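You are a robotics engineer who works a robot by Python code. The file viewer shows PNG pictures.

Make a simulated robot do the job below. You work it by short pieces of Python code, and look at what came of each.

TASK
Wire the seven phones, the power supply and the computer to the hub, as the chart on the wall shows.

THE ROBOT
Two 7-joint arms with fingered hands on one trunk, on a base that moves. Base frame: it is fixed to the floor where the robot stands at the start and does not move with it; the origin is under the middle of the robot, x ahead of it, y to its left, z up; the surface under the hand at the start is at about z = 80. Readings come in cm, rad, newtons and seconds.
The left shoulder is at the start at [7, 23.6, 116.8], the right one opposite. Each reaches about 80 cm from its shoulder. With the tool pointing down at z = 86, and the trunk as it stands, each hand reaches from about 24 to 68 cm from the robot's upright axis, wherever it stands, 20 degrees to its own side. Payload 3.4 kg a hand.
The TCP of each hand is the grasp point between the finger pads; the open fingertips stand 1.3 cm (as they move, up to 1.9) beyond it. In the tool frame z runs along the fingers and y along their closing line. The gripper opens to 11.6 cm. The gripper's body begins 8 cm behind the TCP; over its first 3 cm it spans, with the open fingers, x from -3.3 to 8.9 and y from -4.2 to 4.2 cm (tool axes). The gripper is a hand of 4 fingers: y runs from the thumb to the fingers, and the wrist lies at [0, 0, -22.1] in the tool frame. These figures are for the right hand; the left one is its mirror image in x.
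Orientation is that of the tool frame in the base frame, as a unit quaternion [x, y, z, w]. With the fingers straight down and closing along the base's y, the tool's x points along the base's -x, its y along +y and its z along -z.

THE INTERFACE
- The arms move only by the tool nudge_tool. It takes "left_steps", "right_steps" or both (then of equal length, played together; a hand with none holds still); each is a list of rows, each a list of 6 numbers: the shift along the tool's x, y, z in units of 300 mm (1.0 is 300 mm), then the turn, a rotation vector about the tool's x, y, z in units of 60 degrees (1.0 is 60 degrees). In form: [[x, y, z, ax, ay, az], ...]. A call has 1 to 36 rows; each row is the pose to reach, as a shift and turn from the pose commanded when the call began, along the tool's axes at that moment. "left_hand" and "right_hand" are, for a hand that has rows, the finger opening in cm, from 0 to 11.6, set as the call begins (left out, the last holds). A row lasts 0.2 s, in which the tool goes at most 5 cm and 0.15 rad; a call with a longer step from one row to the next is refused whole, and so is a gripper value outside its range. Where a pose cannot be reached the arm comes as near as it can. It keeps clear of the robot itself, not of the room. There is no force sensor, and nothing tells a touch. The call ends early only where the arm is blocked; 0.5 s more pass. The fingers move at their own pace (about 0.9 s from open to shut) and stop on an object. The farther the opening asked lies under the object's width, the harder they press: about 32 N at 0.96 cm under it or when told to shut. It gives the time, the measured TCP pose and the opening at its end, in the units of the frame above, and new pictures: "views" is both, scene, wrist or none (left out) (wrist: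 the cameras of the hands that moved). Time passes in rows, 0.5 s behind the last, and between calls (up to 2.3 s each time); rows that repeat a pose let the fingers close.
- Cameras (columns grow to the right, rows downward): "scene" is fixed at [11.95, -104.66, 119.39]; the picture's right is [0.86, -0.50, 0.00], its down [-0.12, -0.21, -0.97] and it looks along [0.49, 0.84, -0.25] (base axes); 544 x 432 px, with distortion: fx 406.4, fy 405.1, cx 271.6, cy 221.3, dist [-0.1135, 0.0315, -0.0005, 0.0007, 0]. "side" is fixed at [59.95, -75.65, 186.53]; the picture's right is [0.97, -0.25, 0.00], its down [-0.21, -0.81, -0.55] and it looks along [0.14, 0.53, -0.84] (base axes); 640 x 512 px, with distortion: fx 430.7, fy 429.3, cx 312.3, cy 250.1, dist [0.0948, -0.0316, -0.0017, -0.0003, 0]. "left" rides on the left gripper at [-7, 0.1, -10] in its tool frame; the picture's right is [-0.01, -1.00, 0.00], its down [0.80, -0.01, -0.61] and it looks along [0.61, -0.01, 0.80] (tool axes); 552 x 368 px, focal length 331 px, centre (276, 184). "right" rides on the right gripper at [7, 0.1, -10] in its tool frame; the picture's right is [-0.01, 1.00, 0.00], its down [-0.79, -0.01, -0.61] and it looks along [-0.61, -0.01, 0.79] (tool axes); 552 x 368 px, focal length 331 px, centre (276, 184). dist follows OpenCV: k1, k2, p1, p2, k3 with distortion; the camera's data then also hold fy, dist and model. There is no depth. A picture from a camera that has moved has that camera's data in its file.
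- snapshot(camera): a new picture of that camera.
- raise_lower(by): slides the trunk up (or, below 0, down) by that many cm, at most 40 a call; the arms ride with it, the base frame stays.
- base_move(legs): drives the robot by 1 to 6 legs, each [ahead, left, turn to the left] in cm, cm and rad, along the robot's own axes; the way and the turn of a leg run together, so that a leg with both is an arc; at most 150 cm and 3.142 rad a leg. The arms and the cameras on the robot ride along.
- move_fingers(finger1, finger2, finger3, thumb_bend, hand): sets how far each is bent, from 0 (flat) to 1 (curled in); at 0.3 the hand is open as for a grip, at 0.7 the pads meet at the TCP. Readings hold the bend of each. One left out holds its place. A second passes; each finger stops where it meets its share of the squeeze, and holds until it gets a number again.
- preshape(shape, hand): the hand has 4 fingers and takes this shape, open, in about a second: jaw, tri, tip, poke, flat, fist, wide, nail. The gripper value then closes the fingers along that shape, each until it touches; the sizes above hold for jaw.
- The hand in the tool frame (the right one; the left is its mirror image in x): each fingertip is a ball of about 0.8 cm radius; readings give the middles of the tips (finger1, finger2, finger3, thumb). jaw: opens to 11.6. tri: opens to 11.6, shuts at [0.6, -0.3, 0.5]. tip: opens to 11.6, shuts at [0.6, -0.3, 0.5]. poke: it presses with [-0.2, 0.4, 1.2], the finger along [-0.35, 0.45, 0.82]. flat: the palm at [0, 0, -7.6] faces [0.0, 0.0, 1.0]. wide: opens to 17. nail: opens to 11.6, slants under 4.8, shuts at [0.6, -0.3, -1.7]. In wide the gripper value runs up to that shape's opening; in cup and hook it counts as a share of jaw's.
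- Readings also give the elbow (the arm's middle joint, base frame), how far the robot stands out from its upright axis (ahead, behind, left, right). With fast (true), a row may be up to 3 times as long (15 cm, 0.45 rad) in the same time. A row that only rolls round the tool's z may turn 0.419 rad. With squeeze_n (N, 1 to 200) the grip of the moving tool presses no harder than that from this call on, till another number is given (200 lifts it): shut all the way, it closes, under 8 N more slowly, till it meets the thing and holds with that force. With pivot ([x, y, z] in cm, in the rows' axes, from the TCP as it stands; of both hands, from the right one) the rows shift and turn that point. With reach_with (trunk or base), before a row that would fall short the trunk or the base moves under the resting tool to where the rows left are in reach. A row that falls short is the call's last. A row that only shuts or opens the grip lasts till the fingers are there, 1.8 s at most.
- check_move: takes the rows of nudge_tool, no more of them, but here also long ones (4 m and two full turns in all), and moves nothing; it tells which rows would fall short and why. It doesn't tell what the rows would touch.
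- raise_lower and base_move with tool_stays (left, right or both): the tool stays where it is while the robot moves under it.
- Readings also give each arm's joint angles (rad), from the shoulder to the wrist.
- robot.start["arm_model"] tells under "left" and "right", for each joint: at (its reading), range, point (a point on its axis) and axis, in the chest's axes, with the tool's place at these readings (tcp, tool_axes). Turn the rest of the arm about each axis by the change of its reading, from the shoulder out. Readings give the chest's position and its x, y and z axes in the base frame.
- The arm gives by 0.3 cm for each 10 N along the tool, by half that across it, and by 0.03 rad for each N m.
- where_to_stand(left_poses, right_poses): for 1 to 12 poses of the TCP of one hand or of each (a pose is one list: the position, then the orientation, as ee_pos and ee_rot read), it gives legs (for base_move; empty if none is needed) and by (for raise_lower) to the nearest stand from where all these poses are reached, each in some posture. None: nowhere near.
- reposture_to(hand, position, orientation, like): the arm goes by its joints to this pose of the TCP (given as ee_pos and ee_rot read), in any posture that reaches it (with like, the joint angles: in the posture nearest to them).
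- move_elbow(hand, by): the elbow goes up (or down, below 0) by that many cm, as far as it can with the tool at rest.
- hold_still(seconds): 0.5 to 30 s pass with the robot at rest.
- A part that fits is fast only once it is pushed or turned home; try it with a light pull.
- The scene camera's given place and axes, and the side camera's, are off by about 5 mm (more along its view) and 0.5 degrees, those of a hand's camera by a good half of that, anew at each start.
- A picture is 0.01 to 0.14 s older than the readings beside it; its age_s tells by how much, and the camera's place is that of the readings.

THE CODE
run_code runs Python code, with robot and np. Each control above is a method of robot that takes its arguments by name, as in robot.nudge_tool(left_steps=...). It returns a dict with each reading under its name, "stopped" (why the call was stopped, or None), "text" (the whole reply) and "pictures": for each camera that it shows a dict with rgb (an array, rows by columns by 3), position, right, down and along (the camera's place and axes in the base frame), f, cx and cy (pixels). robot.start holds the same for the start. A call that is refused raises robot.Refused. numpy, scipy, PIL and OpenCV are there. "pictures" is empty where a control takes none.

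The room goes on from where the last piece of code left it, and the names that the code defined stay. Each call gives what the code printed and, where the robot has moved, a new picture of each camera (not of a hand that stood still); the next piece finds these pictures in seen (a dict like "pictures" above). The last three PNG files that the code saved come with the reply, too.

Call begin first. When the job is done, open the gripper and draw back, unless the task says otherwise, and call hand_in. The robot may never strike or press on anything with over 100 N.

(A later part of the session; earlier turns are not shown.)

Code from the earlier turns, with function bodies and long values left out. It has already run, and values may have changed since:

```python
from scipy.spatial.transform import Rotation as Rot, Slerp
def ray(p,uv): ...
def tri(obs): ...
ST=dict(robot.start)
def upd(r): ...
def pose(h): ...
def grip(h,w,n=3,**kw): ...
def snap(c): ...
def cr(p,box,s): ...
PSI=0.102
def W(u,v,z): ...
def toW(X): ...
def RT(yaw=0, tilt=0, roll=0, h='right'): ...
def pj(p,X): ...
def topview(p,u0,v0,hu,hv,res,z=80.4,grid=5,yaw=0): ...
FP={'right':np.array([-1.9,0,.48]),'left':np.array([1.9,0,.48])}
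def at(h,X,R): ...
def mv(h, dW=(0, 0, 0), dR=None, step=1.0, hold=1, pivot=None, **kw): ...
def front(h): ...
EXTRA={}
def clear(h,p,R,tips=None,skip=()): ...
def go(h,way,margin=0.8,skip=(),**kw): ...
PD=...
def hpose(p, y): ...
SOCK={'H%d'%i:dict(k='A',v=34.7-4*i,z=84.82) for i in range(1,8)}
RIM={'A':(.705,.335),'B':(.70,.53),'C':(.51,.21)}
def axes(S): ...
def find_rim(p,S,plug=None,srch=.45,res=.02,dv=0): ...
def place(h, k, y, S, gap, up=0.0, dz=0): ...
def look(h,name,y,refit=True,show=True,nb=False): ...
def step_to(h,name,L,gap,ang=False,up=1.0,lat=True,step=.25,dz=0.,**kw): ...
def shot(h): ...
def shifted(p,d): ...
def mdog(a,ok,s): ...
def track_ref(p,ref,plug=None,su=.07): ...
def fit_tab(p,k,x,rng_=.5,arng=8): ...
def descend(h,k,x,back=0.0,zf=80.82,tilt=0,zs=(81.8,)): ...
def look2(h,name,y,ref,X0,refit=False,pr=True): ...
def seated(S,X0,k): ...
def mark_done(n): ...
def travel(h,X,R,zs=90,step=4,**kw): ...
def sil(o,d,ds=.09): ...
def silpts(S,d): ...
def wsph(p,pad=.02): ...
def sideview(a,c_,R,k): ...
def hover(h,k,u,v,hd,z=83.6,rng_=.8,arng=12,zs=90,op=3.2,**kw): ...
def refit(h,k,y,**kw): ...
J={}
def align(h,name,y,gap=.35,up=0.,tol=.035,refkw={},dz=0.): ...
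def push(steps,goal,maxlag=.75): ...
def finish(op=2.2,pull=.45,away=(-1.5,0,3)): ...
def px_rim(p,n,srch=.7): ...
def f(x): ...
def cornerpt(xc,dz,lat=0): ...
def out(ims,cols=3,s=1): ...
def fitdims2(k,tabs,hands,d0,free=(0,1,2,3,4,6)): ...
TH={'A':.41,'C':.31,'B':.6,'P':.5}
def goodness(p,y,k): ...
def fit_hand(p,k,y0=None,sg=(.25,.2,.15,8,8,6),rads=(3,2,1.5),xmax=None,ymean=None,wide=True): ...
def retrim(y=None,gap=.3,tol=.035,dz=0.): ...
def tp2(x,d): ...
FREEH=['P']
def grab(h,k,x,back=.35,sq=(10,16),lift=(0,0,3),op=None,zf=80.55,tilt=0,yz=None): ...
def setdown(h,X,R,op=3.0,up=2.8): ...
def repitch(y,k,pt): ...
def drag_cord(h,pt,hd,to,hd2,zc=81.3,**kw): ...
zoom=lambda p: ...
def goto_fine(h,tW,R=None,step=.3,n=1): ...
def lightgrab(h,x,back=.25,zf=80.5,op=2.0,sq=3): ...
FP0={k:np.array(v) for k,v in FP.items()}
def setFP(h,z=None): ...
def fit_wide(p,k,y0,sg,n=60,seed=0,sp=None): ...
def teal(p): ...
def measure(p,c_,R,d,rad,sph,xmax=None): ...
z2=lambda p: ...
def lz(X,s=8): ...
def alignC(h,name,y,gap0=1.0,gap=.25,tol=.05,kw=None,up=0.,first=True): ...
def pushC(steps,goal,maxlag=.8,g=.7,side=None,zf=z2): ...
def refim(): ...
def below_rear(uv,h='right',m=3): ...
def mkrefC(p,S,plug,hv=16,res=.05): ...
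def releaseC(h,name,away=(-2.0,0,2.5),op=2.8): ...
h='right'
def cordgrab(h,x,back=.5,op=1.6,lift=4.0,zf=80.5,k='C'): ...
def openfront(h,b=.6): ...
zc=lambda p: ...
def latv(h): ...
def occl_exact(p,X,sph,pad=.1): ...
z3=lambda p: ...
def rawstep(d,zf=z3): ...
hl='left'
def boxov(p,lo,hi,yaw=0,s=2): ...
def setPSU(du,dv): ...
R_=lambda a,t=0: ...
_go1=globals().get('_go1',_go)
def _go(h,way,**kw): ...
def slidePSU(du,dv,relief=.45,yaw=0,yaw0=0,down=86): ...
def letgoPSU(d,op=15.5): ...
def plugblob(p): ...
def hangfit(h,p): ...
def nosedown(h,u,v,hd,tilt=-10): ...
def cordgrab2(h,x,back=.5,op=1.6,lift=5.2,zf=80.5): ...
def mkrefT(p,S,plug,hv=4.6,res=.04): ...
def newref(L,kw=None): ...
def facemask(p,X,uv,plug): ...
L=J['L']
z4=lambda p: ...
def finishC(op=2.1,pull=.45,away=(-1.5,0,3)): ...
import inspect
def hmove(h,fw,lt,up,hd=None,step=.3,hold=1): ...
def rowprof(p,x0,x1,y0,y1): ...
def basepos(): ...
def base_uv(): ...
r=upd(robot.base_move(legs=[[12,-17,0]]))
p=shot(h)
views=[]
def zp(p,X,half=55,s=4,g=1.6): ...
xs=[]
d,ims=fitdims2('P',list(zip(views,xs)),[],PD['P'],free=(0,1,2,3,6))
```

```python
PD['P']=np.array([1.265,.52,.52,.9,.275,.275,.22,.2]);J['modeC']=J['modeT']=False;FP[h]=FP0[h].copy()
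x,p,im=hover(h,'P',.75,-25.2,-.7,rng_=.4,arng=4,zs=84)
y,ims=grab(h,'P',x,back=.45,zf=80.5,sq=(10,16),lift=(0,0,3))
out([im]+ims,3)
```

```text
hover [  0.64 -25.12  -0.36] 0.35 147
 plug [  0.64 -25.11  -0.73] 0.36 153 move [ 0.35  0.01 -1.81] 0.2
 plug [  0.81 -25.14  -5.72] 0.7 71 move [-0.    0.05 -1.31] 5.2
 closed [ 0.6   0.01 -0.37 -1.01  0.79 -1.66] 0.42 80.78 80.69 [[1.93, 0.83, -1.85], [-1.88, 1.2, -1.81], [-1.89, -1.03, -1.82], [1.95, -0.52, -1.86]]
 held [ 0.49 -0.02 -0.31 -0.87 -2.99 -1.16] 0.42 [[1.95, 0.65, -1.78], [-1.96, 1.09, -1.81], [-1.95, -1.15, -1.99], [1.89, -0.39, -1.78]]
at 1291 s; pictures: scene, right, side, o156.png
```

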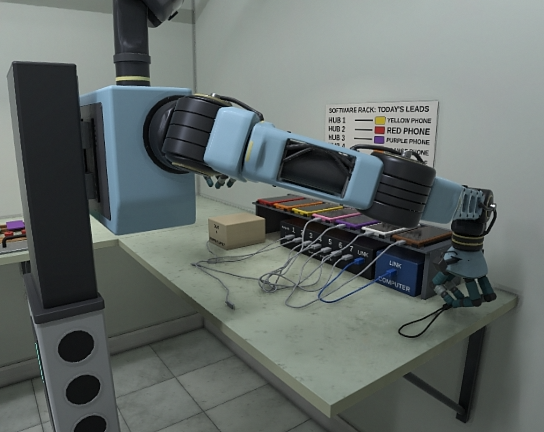

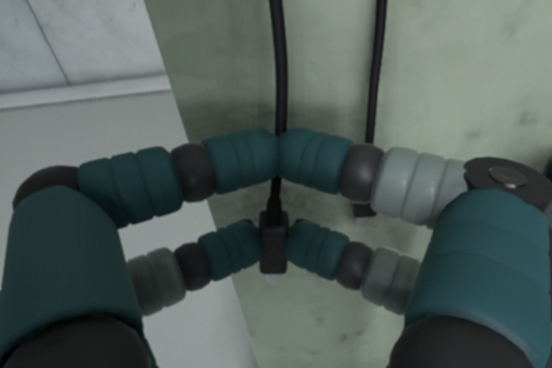

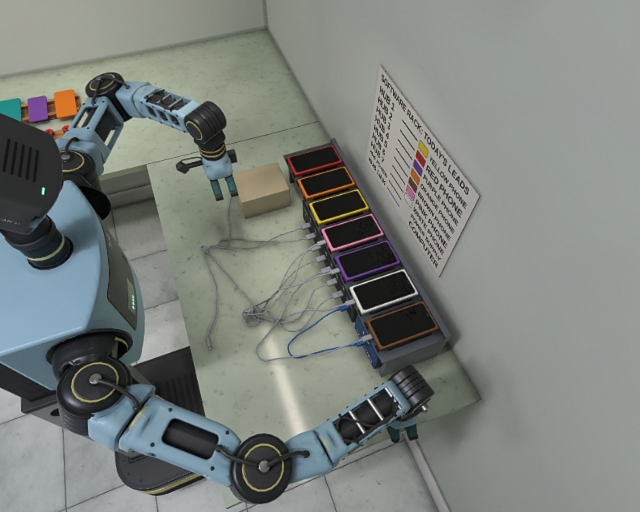

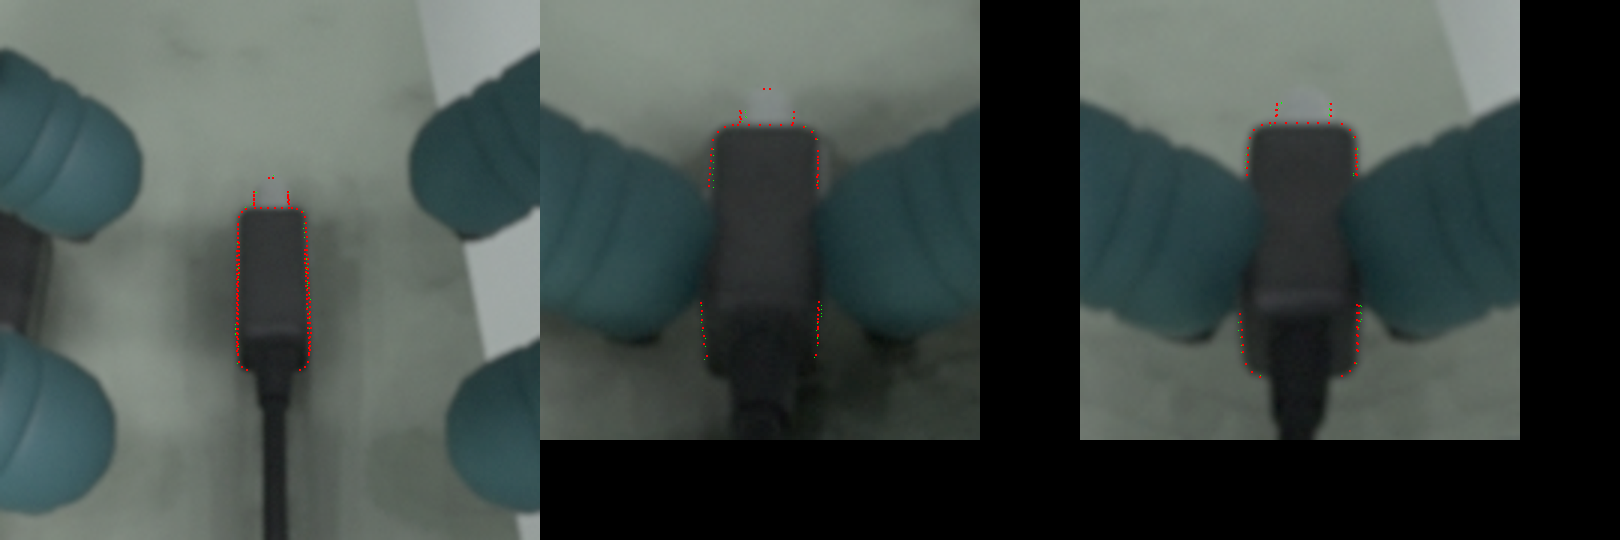

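```python
yP=y.copy();R0h=RT(0,0,h=h)
way=[at(h,W(-5,-24,92),R0h),at(h,W(-10,-23,105),R0h),at(h,W(-14,-22,116),R0h),at(h,W(-20,-21,124),R0h)]
_go1(h,way,check=True)
go(h,way,step=1.6,hold=3,quiet=True)
y2,im=refit(h,'P',yP,sg=(.12,.15,.05,3,5,5));print(ST[h+'_fingertips'])
out([im],1)
```

```text
every row is in reach
right fingertips at the last pose, as now bent (base frame): [[61.0, -55.9, 124.2], [64.8, -55.1, 124.2], [65.0, -57.3, 124.3], [61.2, -57.0, 124.2]]
 fit [ 0.47 -0.01 -0.27 -0.17 -2.21 -0.72] rms 0.45 63
[[1.95, 0.65, -1.78], [-1.96, 1.09, -1.81], [-1.86, -0.97, -1.92], [1.89, -0.39, -1.78]]
at 1299 s; pictures: scene, right, side, o157.png
```

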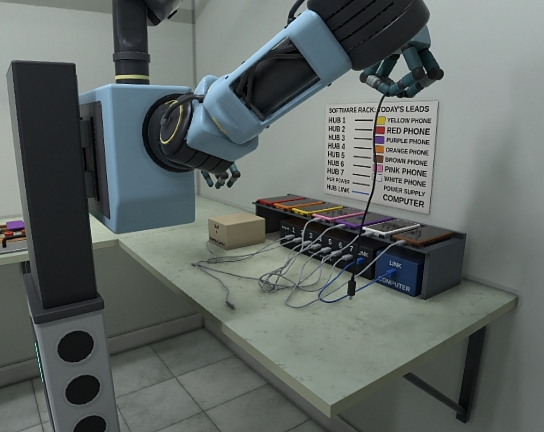

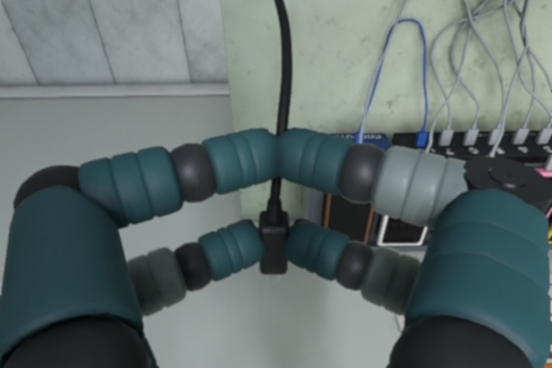

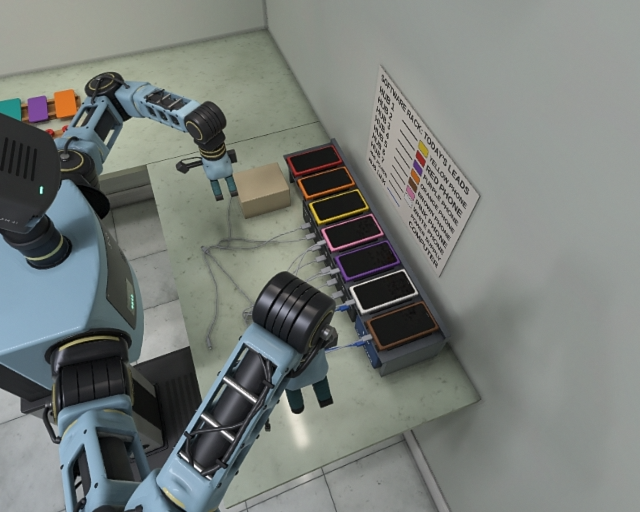

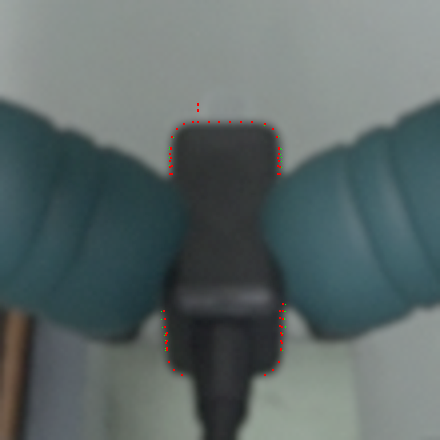

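```python
upd(robot.hold_still(seconds=2));b=snap('scene')
r=upd(robot.base_move(legs=[[-4,31,0]]));print(r['stopped'],toW(np.array(ST['chest position'])),front(h))
upd(robot.hold_still(seconds=2));b=snap('scene');a=snap('side')
out([b['rgb'],a['rgb']],2)
```

```text
None [-62.492  42.554 117.47 ] [-23.787   9.093 124.059]
at 1309 s; pictures: scene, right, left, side, o158.png
```

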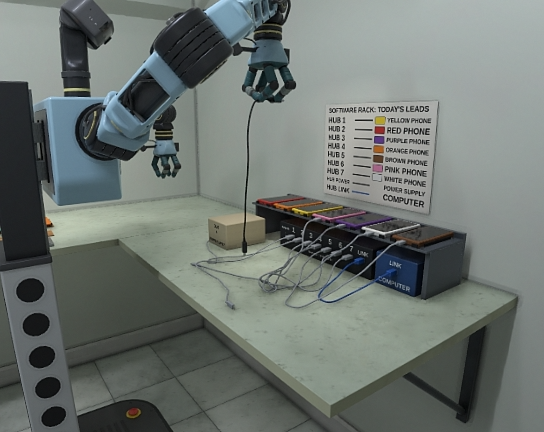

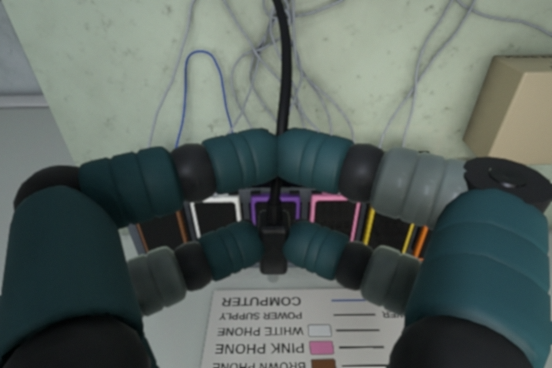

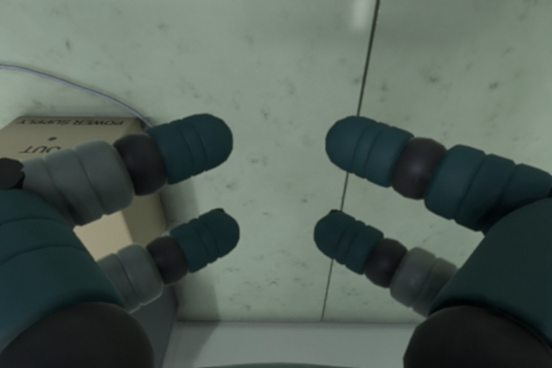

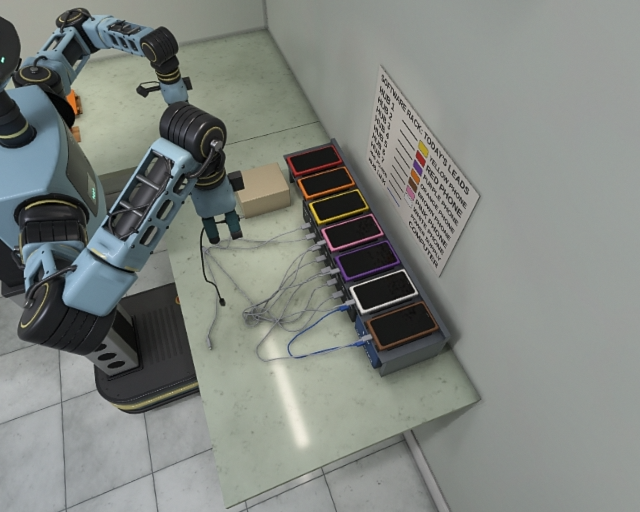

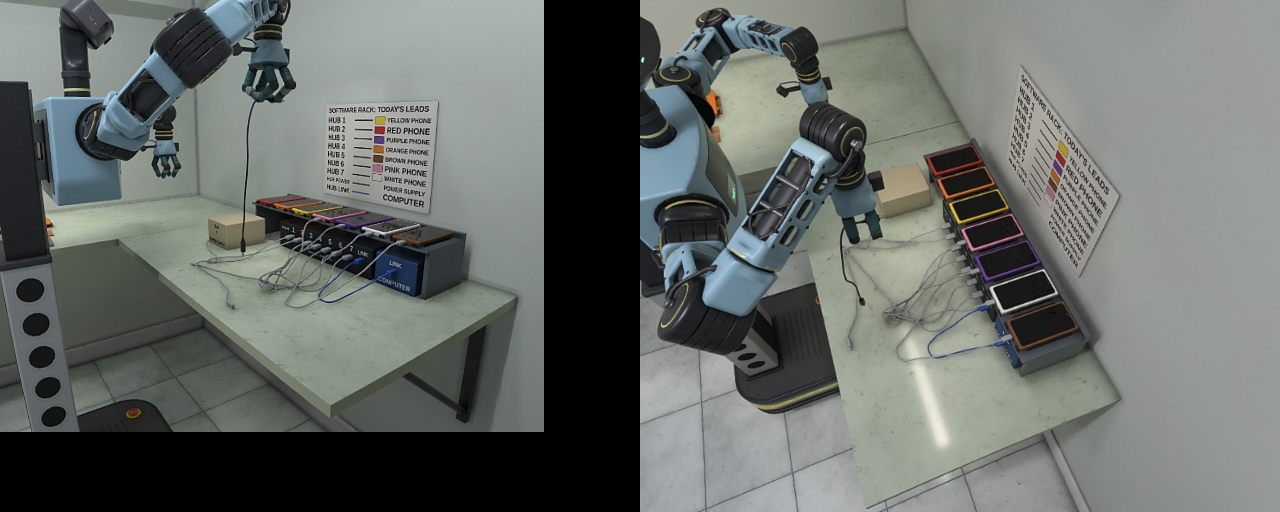

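```python
X=tri([b,a],[(243,256),(222,305)]) if False else None
r1=ray(b,np.array([243.,256]));r2=ray(a,np.array([222.,305]))
A_=np.c_[r1,-r2];t=np.linalg.lstsq(A_,np.array(a['position'])-b['position'],rcond=None)[0];print(toW(b['position']+t[0]*r1),toW(a['position']+t[1]*r2))
go(hl,[at(hl,W(-24,80,104),RT(0,0,h=hl))],step=3,quiet=True)
way=[at(h,W(-22,30,122),R0h),at(h,W(-22,49,120),R0h)]
_go1(h,way+[at(h,W(-22,49,116),R0h),at(h,W(-22,40,108),R0h),at(h,W(-12,34.7,90),R0h),at(h,W(-3,34.7,85),R0h)],check=True)
```

```text
[-30.507  11.582  88.516] [-31.307  12.237  88.904]
every row is in reach
right fingertips at the last pose, as now bent (base frame): [[72.0, 1.3, 85.1], [75.8, 2.1, 85.1], [76.0, 0.0, 85.2], [72.1, 0.2, 85.1]]
at 1311 s; pictures: scene, left, side
```

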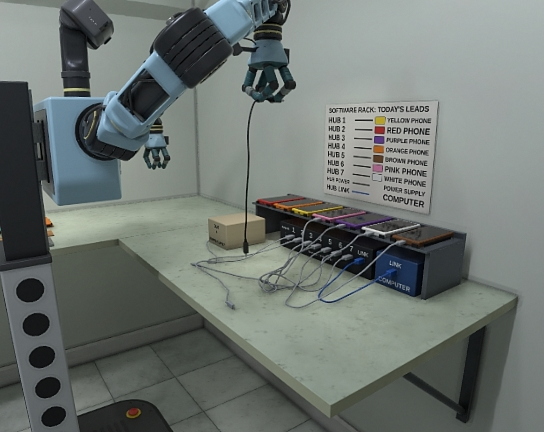

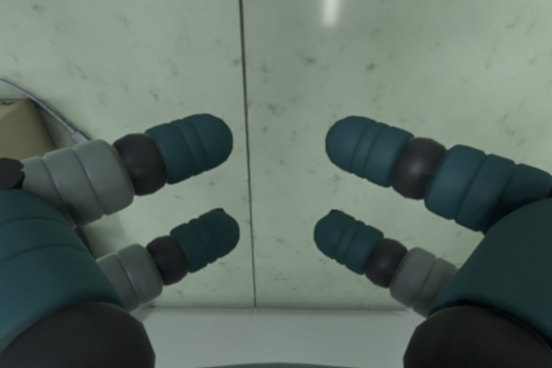

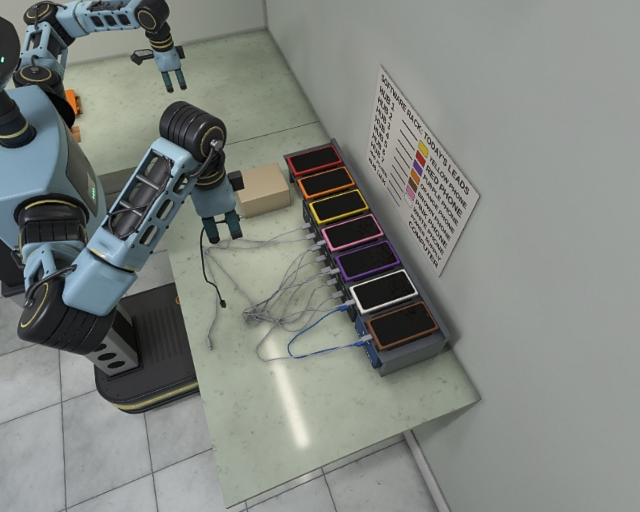

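```python
go(h,[at(h,W(-22,30,122),R0h),at(h,W(-22,47.5,118),R0h)],step=1.5,hold=10,quiet=True)
upd(robot.hold_still(seconds=3));b=snap('scene');ims=[cr(b,(150,150,330,300),2.5)]
go(h,[at(h,W(-22,47.5,115.3),R0h),at(h,W(-22,43,113.5),R0h),at(h,W(-22,39,110),R0h),at(h,W(-22,35,104),R0h)],step=1.0,hold=1,quiet=True)
b=snap('scene');ims.append(cr(b,(150,150,330,300),2.5))
a=snap('side');ims.append(cr(a,(140,130,320,280),2.5))
out(ims,3)
```

```text
at 1329 s; pictures: scene, right, side, o159.png
```

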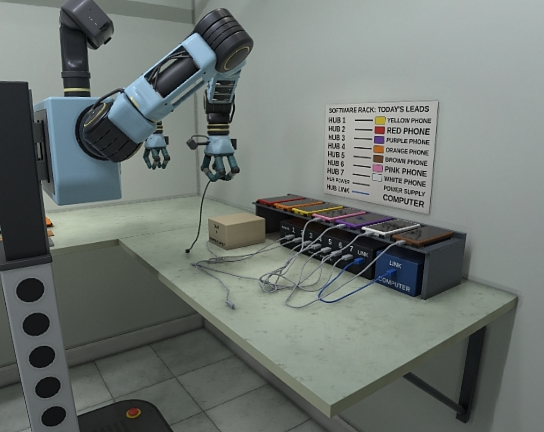

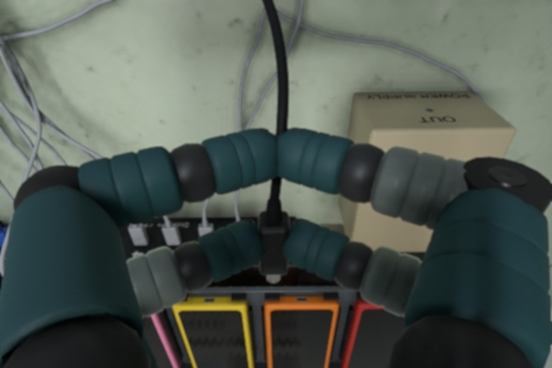

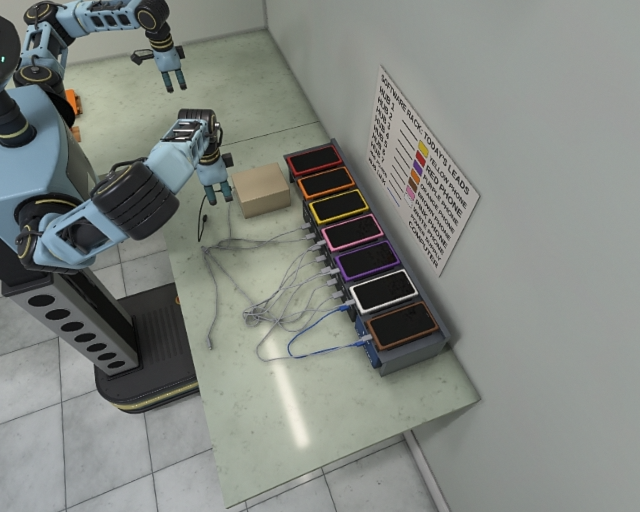

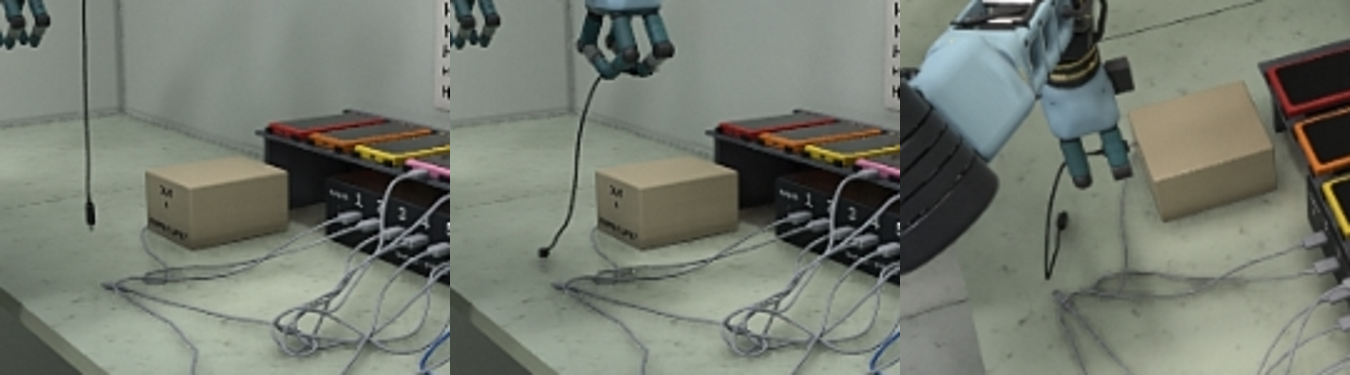

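```python
S=SOCK['HP']
go(h,[at(h,W(-19,33,97),R0h),at(h,W(-14,34,90),R0h),place(h,'P',yP,S,6,0)],step=1.2,hold=1,quiet=True,margin=.4)
p=shot(h);yP2,im=refit(h,'P',yP,sg=(.12,.15,.05,3,5,5));print(ST[h+'_fingertips'],clear(h,*pose(h)))
a=snap('side');b=snap('scene')
out([p['rgb'],im,cr(b,(150,170,330,320),2.5)],3)
```

```text
fit [ 0.5  -0.01 -0.29 -1.84 -2.11 -0.95] rms 0.46 64
[[1.95, 0.65, -1.78], [-1.96, 1.09, -1.81], [-1.86, -0.97, -1.92], [1.89, -0.39, -1.78]] (np.float64(1.15), 'psu')
at 1333 s; pictures: scene, right, side, o160.png
```

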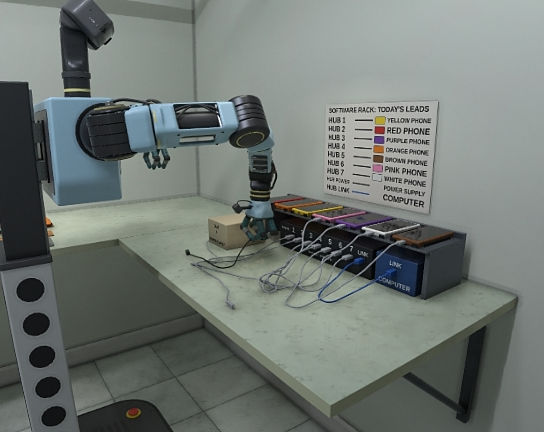

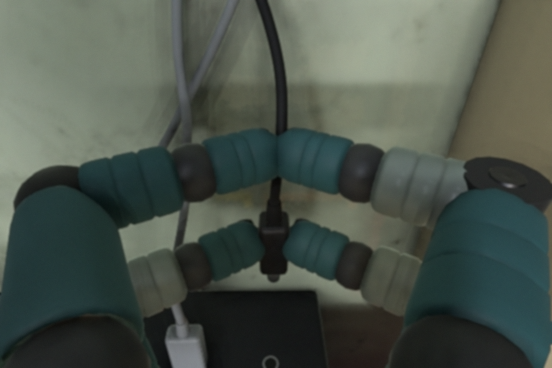

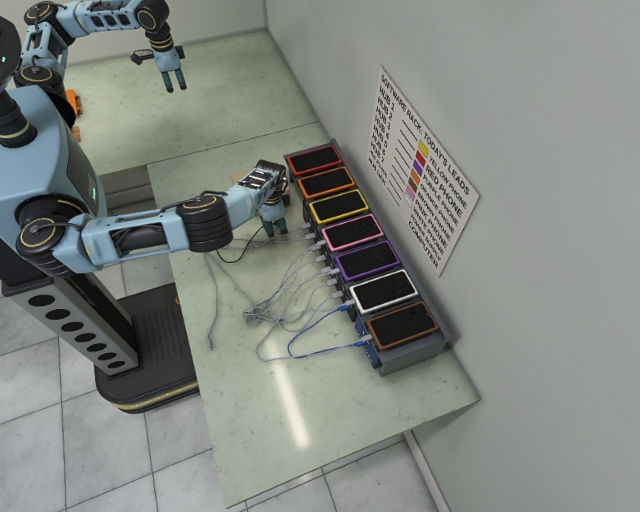

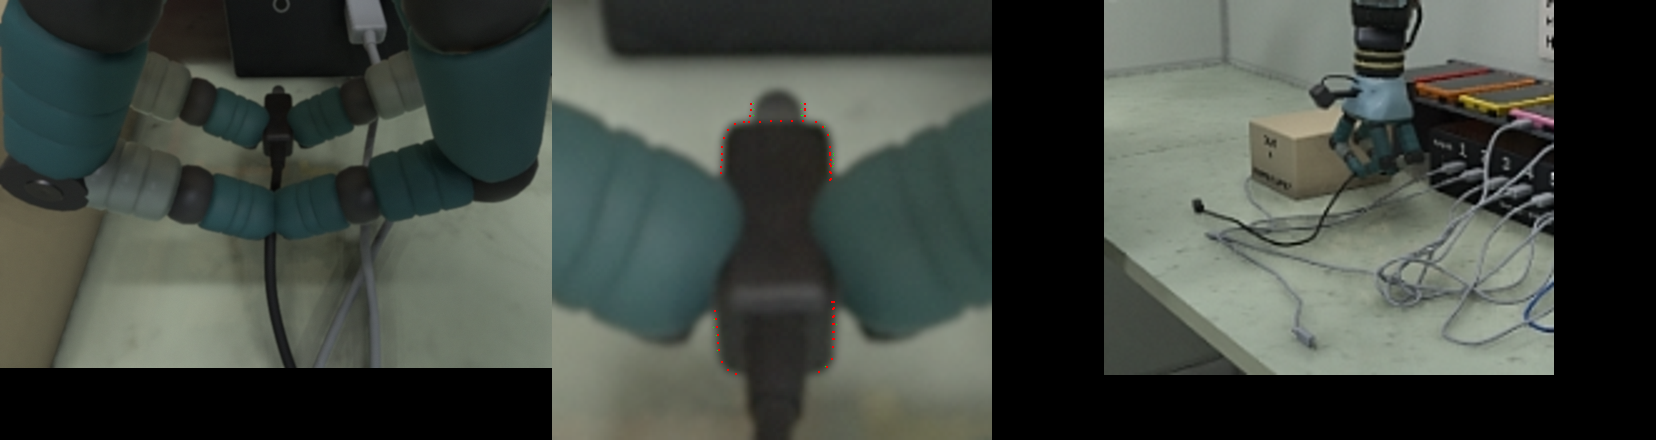

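```python
src=inspect.getsource(find_rim).replace("T_=[T_] if k=='P' else list(T_)","T_=list(T_)");exec(src)
def rim_tmpl(k,a,b):
    if k=='P':
        sd=np.hypot(a,b)-RP_[0]
    else:
        w,hh=RIM[k];sd=np.maximum(np.abs(a)-w,np.abs(b)-hh)
    return np.exp(-.5*(sd/.06)**2),1/(1+np.exp(sd/.025))
RP_=[.37];RIM['P']=(.37,.37)
yP=yP2.copy();yP[3]=-1
go(h,place(h,'P',yP,S,1.5,0),step=1.5,hold=2,margin=.2,quiet=True,skip=tuple(['phones']+[e for e in EXTRA if e.startswith('plug')]))
for r_ in(.3,.34,.38,.42):
    RP_[0]=r_;L=look(h,'HP',yP,refit=False) if r_==.3 else L
    X,sc_=find_rim(L['p'],S,(*hpose(L['p'],yP),PD['P']));print(r_,toW(X).round(2),np.round(sc_,3))
print(clear(h,*pose(h)))
out([L['p']['rgb'],L['im']],2)
```

```text
HP tip-socket [-1.576 -0.174  0.04 ] ang [-0.2  0.1  0.3] rim [0.68 1.  ] [0.036 0.053] y [ 0.5  -0.01 -0.29 -1.   -2.11 -0.95]
0.3 [-0.99 34.74 84.87] [0.679 1.   ]
0.34 [-0.99 34.74 84.87] [0.965 1.   ]
0.38 [-0.99 34.73 84.87] [0.88 1.  ]
0.42 [-0.99 34.73 84.87] [0.589 1.   ]
(np.float64(0.33), 'plug_H1')
at 1335 s; pictures: scene, right, side, o161.png
```

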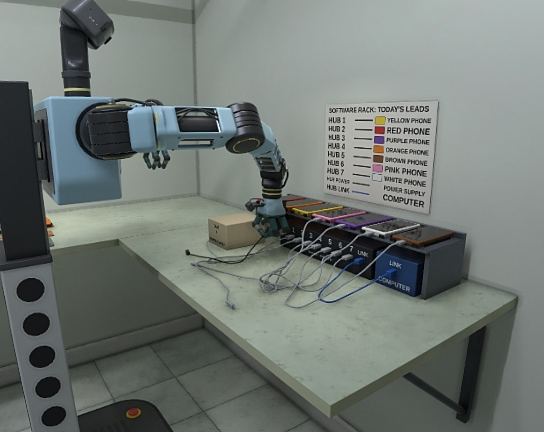

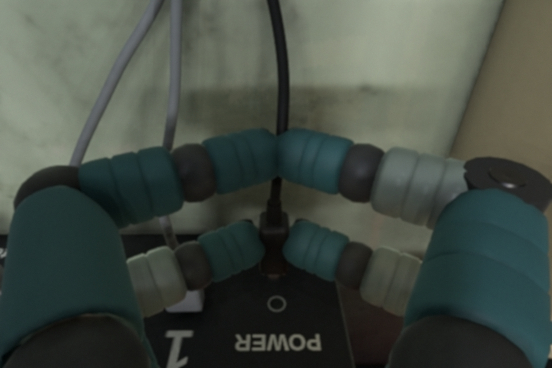

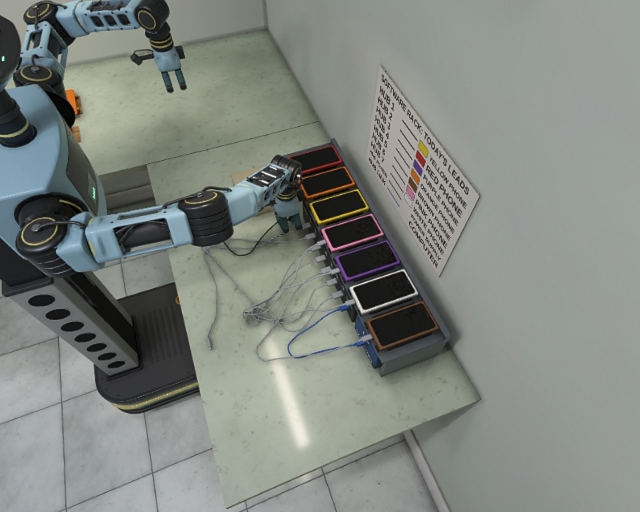

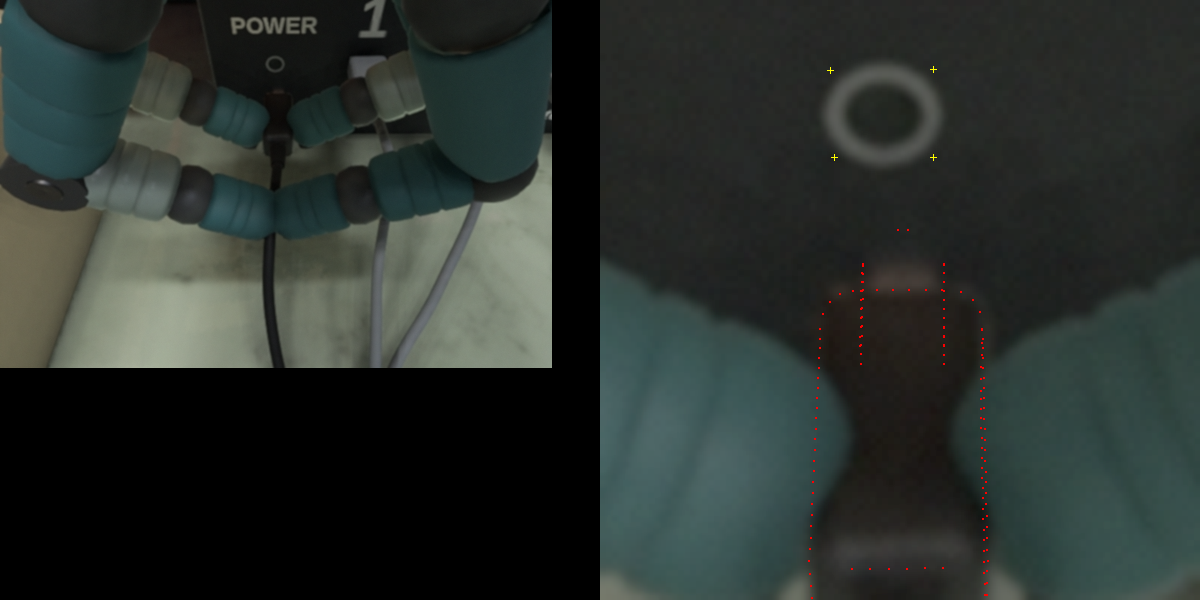

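```python
RP_[0]=.35;RIM['P']=(.35,.35)
ims=align(h,'HP',yP,up=1.0,tol=.05);print(clear(h,*pose(h)))
out(ims,2)
```

```text
HP tip-socket [-1.384 -0.006  0.015] ang [ 0.1 -1.1  0.2] rim [0.98 1.  ] [-0.051  0.023] y [ 0.5  -0.01 -0.29 -1.   -2.11 -0.95]
HP off [-0.79 -0.01  0.03] ang [-0.  -1.  -0.4] trk 0.99 [-0.04 -0.09  0.09] y 
HP off [-0.4   0.07  0.06] ang [ 0.  -1.  -0.3] trk 0.99 [ 0.02 -0.08  0.06] y 
HP off [-0.32 -0.01 -0.02] ang [-0.  -0.9 -0.3] trk 0.99 [-0.01 -0.11  0.16] y 
(np.float64(-0.42), 'phones')
at 1339 s; pictures: scene, right, side, o162.png
```

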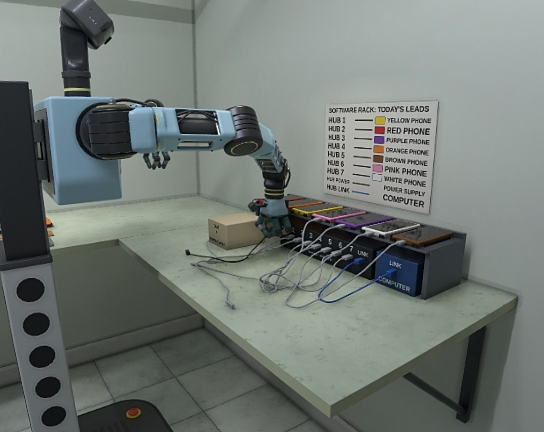

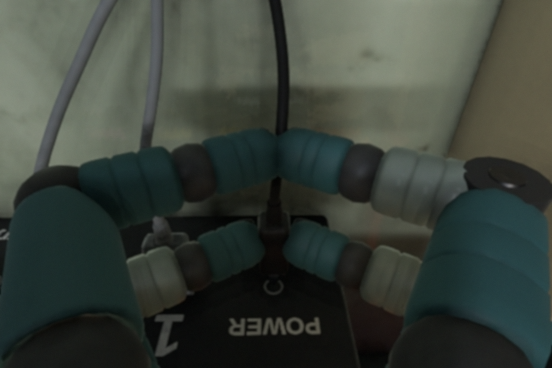

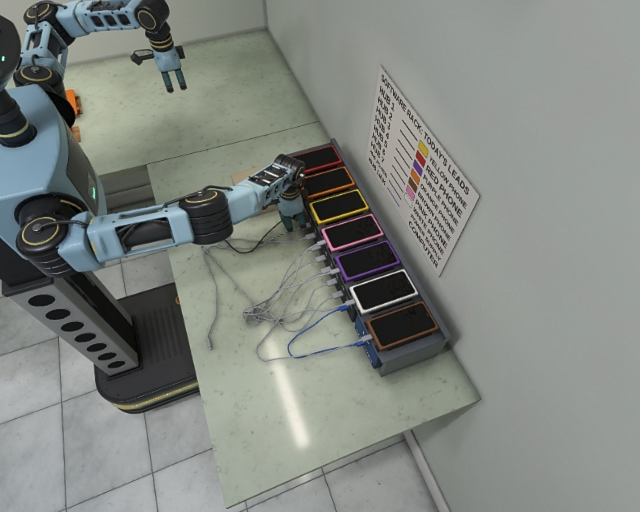

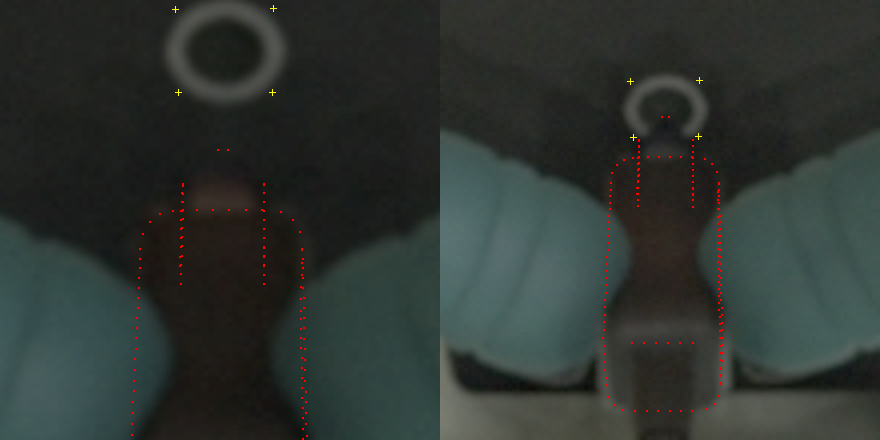

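```python
L=J['L'];step_to(h,'HP',L,.3,ang=True,up=3.0)
for i in range(3):
    L=look2(h,'HP',J['y'],J['ref'],J['X0'])
    if np.abs(L['off'][1:]-[0,.02]).max()<.05: break
    step_to(h,'HP',L,.3,dz=.02)
J['L']=L;J['pushing']=False
ims=push([.3,.25,.2],goal=.4)
out(ims,3)
```

```text
HP off [-0.27  0.05 -0.12] ang [-0.1 -3.2  0.1] trk 0.99 [-0.08 -0.2   0.12] y 
HP off [-0.32 -0.01  0.04] ang [-0.2 -3.   0.1] trk 0.99 [-0.05 -0.12  0.06] y 
HP off [ 0.05 -0.1   0.07] ang [-0.1 -3.   0.1] trk 0.99 [-0.06 -0.08  0.05] y 
HP off [ 0.23 -0.03  0.14] ang [-0.1 -3.   0.1] trk 0.98 [-0.09 -0.19  0.09] y 
HP off [0.4  0.03 0.17] ang [-0.2 -3.1  0.3] trk 0.98 [-0.02 -0.05  0.07] y 
 lag 0.03 [[1.95, 0.65, -1.78], [-1.96, 1.09, -1.81], [-1.86, -0.97, -1.92], [1.89, -0.39, -1.78]]
at 1344 s; pictures: scene, right, side, o163.png
```

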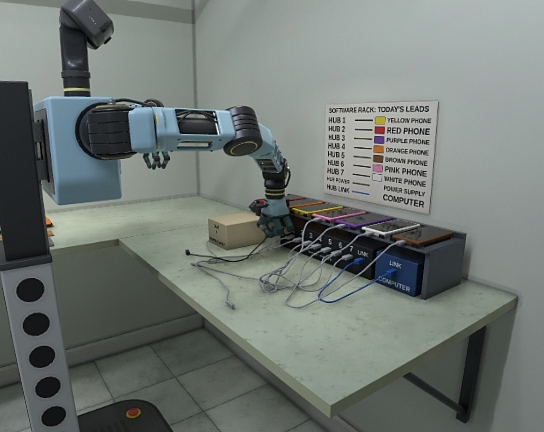

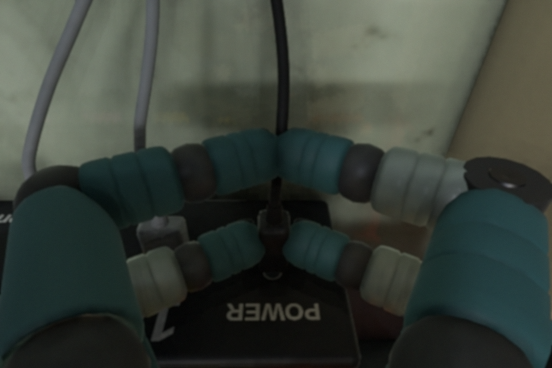

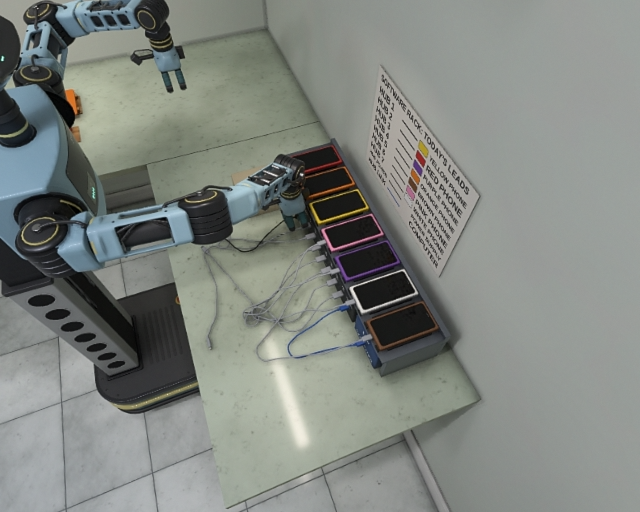

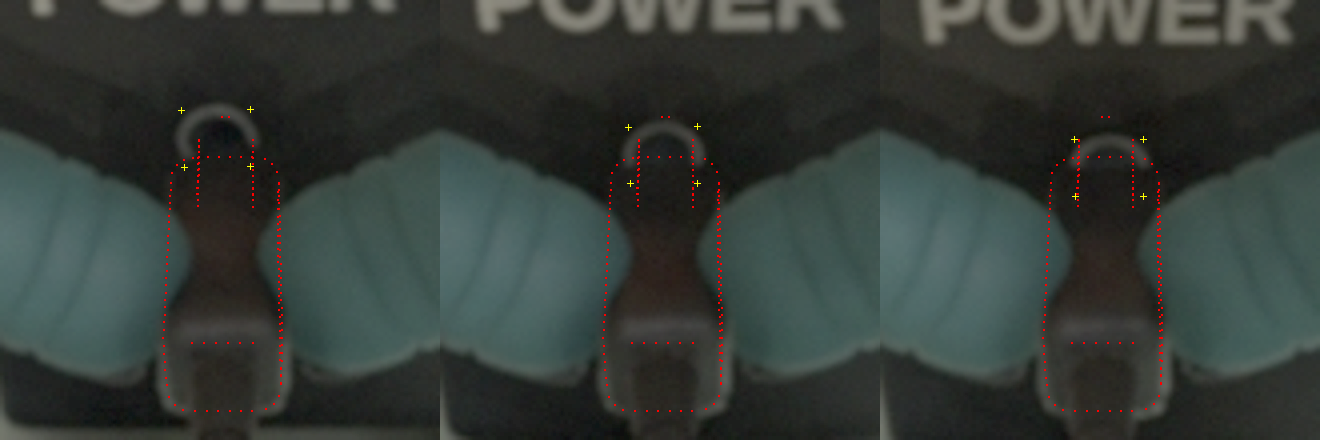

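```python
dR=Rot.from_rotvec(-np.radians(2.5)*axes(S)[1])
mv(h,(0,0,-.15),dR,step=.3,hold=1)
L=look2(h,'HP',J['y'],J['ref'],J['X0']);J['L']=L;ims=[L['im']]
ims+=push([.25,.25,.2,.2,.15],goal=1.0,maxlag=.65)
out(ims,3)
```

```text
HP off [ 0.41 -0.    0.06] ang [-0.2 -5.5  0.2] trk 0.98 [-0.07  0.04  0.15] y 
HP off [0.55 0.01 0.19] ang [-0.2 -5.6  0.1] trk 0.98 [-0.03 -0.1   0.14] y 
HP off [0.68 0.   0.19] ang [-0.2 -5.6  0.2] trk 0.98 [-0.02 -0.12  0.06] y 
HP off [0.93 0.01 0.16] ang [-0.2 -5.7  0.2] trk 0.98 [-0.05 -0.17  0.04] y 
HP off [1.11 0.02 0.2 ] ang [-0.3 -5.7  0.1] trk 0.98 [-0.1  -0.07  0.15] y 
 lag 0.23 [[1.95, 0.65, -1.78], [-1.96, 1.09, -1.81], [-1.86, -0.97, -1.92], [1.89, -0.39, -1.78]]
at 1348 s; pictures: scene, right, side, o164.png
```

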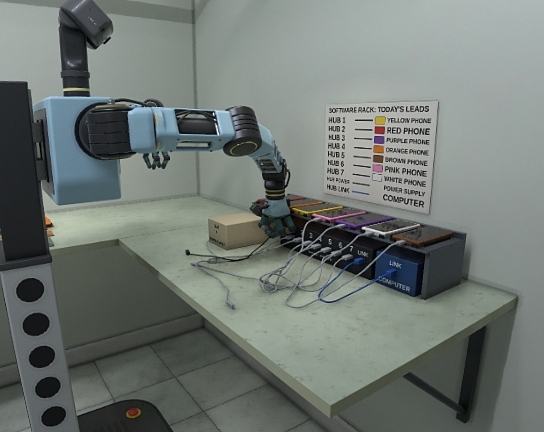

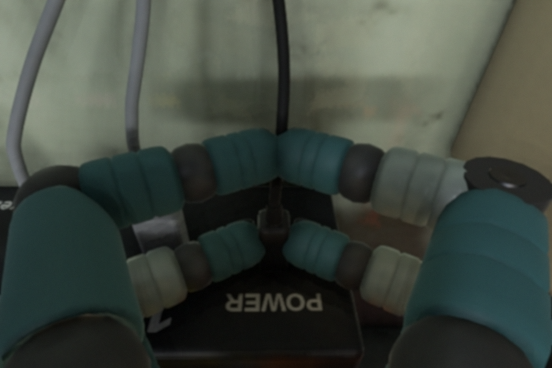

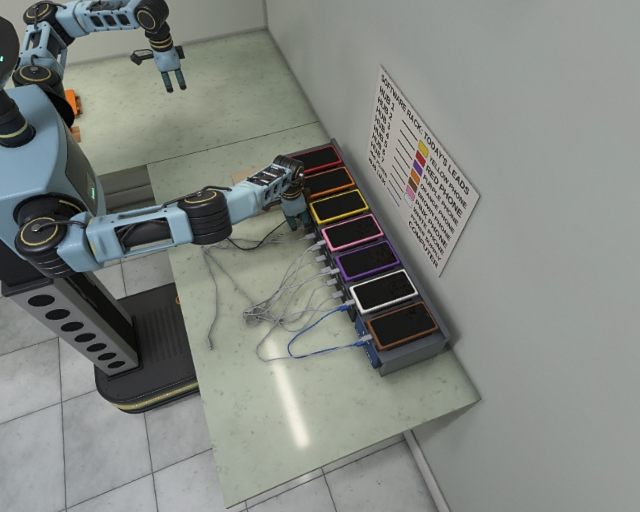

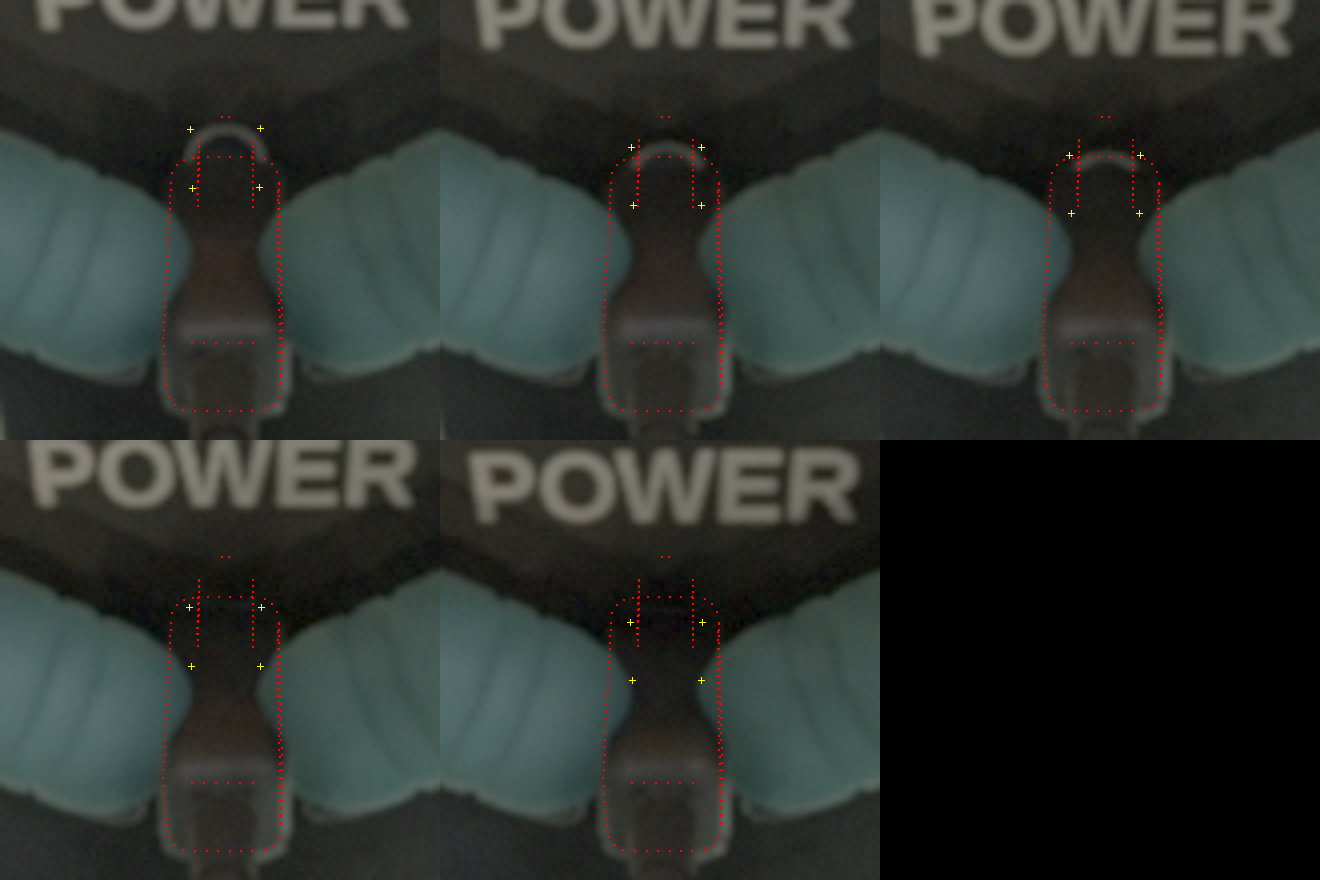

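```python
ims=push([.15,.15],goal=1.4,maxlag=.65)
out(ims,3)
```

```text
HP off [1.14 0.04 0.14] ang [-0.1 -5.7  0.1] trk 0.98 [-0.1  -0.13 -0.01] y 
HP off [1.13 0.03 0.16] ang [-0.1 -5.7  0.1] trk 0.98 [-0.12 -0.13 -0.  ] y 
 lag 0.5 [[1.95, 0.65, -1.78], [-1.96, 1.09, -1.81], [-1.86, -0.97, -1.92], [1.89, -0.39, -1.78]]
at 1349 s; pictures: scene, side, o165.png
```

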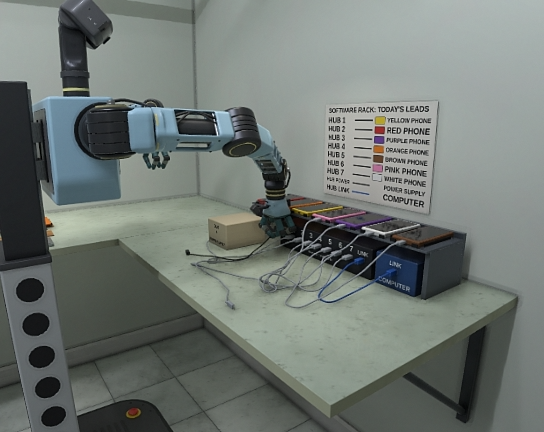

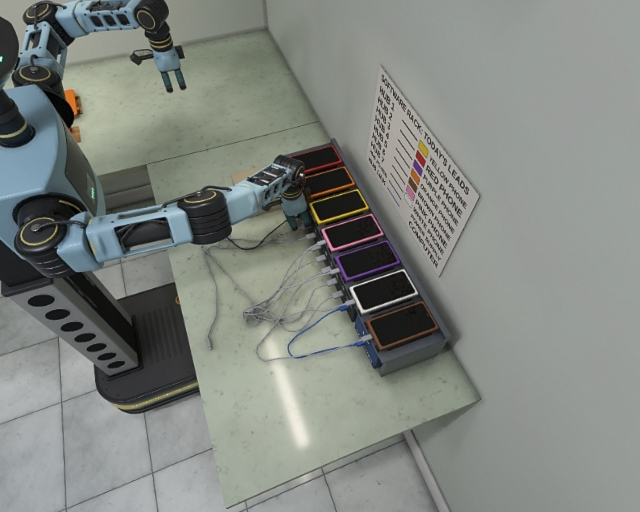

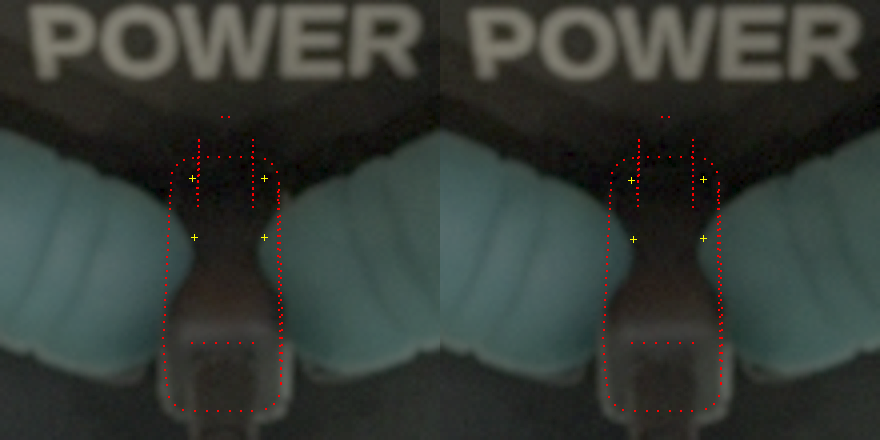

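```python
ims=finish(op=1.9,away=(-2.0,0,2.0))
p=shot(h);ims.append(zp(p,W(-2.2,34.7,84.9),45,5,2.2))
out([p['rgb']]+ims,3)
```

```text
at 1356 s; pictures: scene, right, side, o166.png
```

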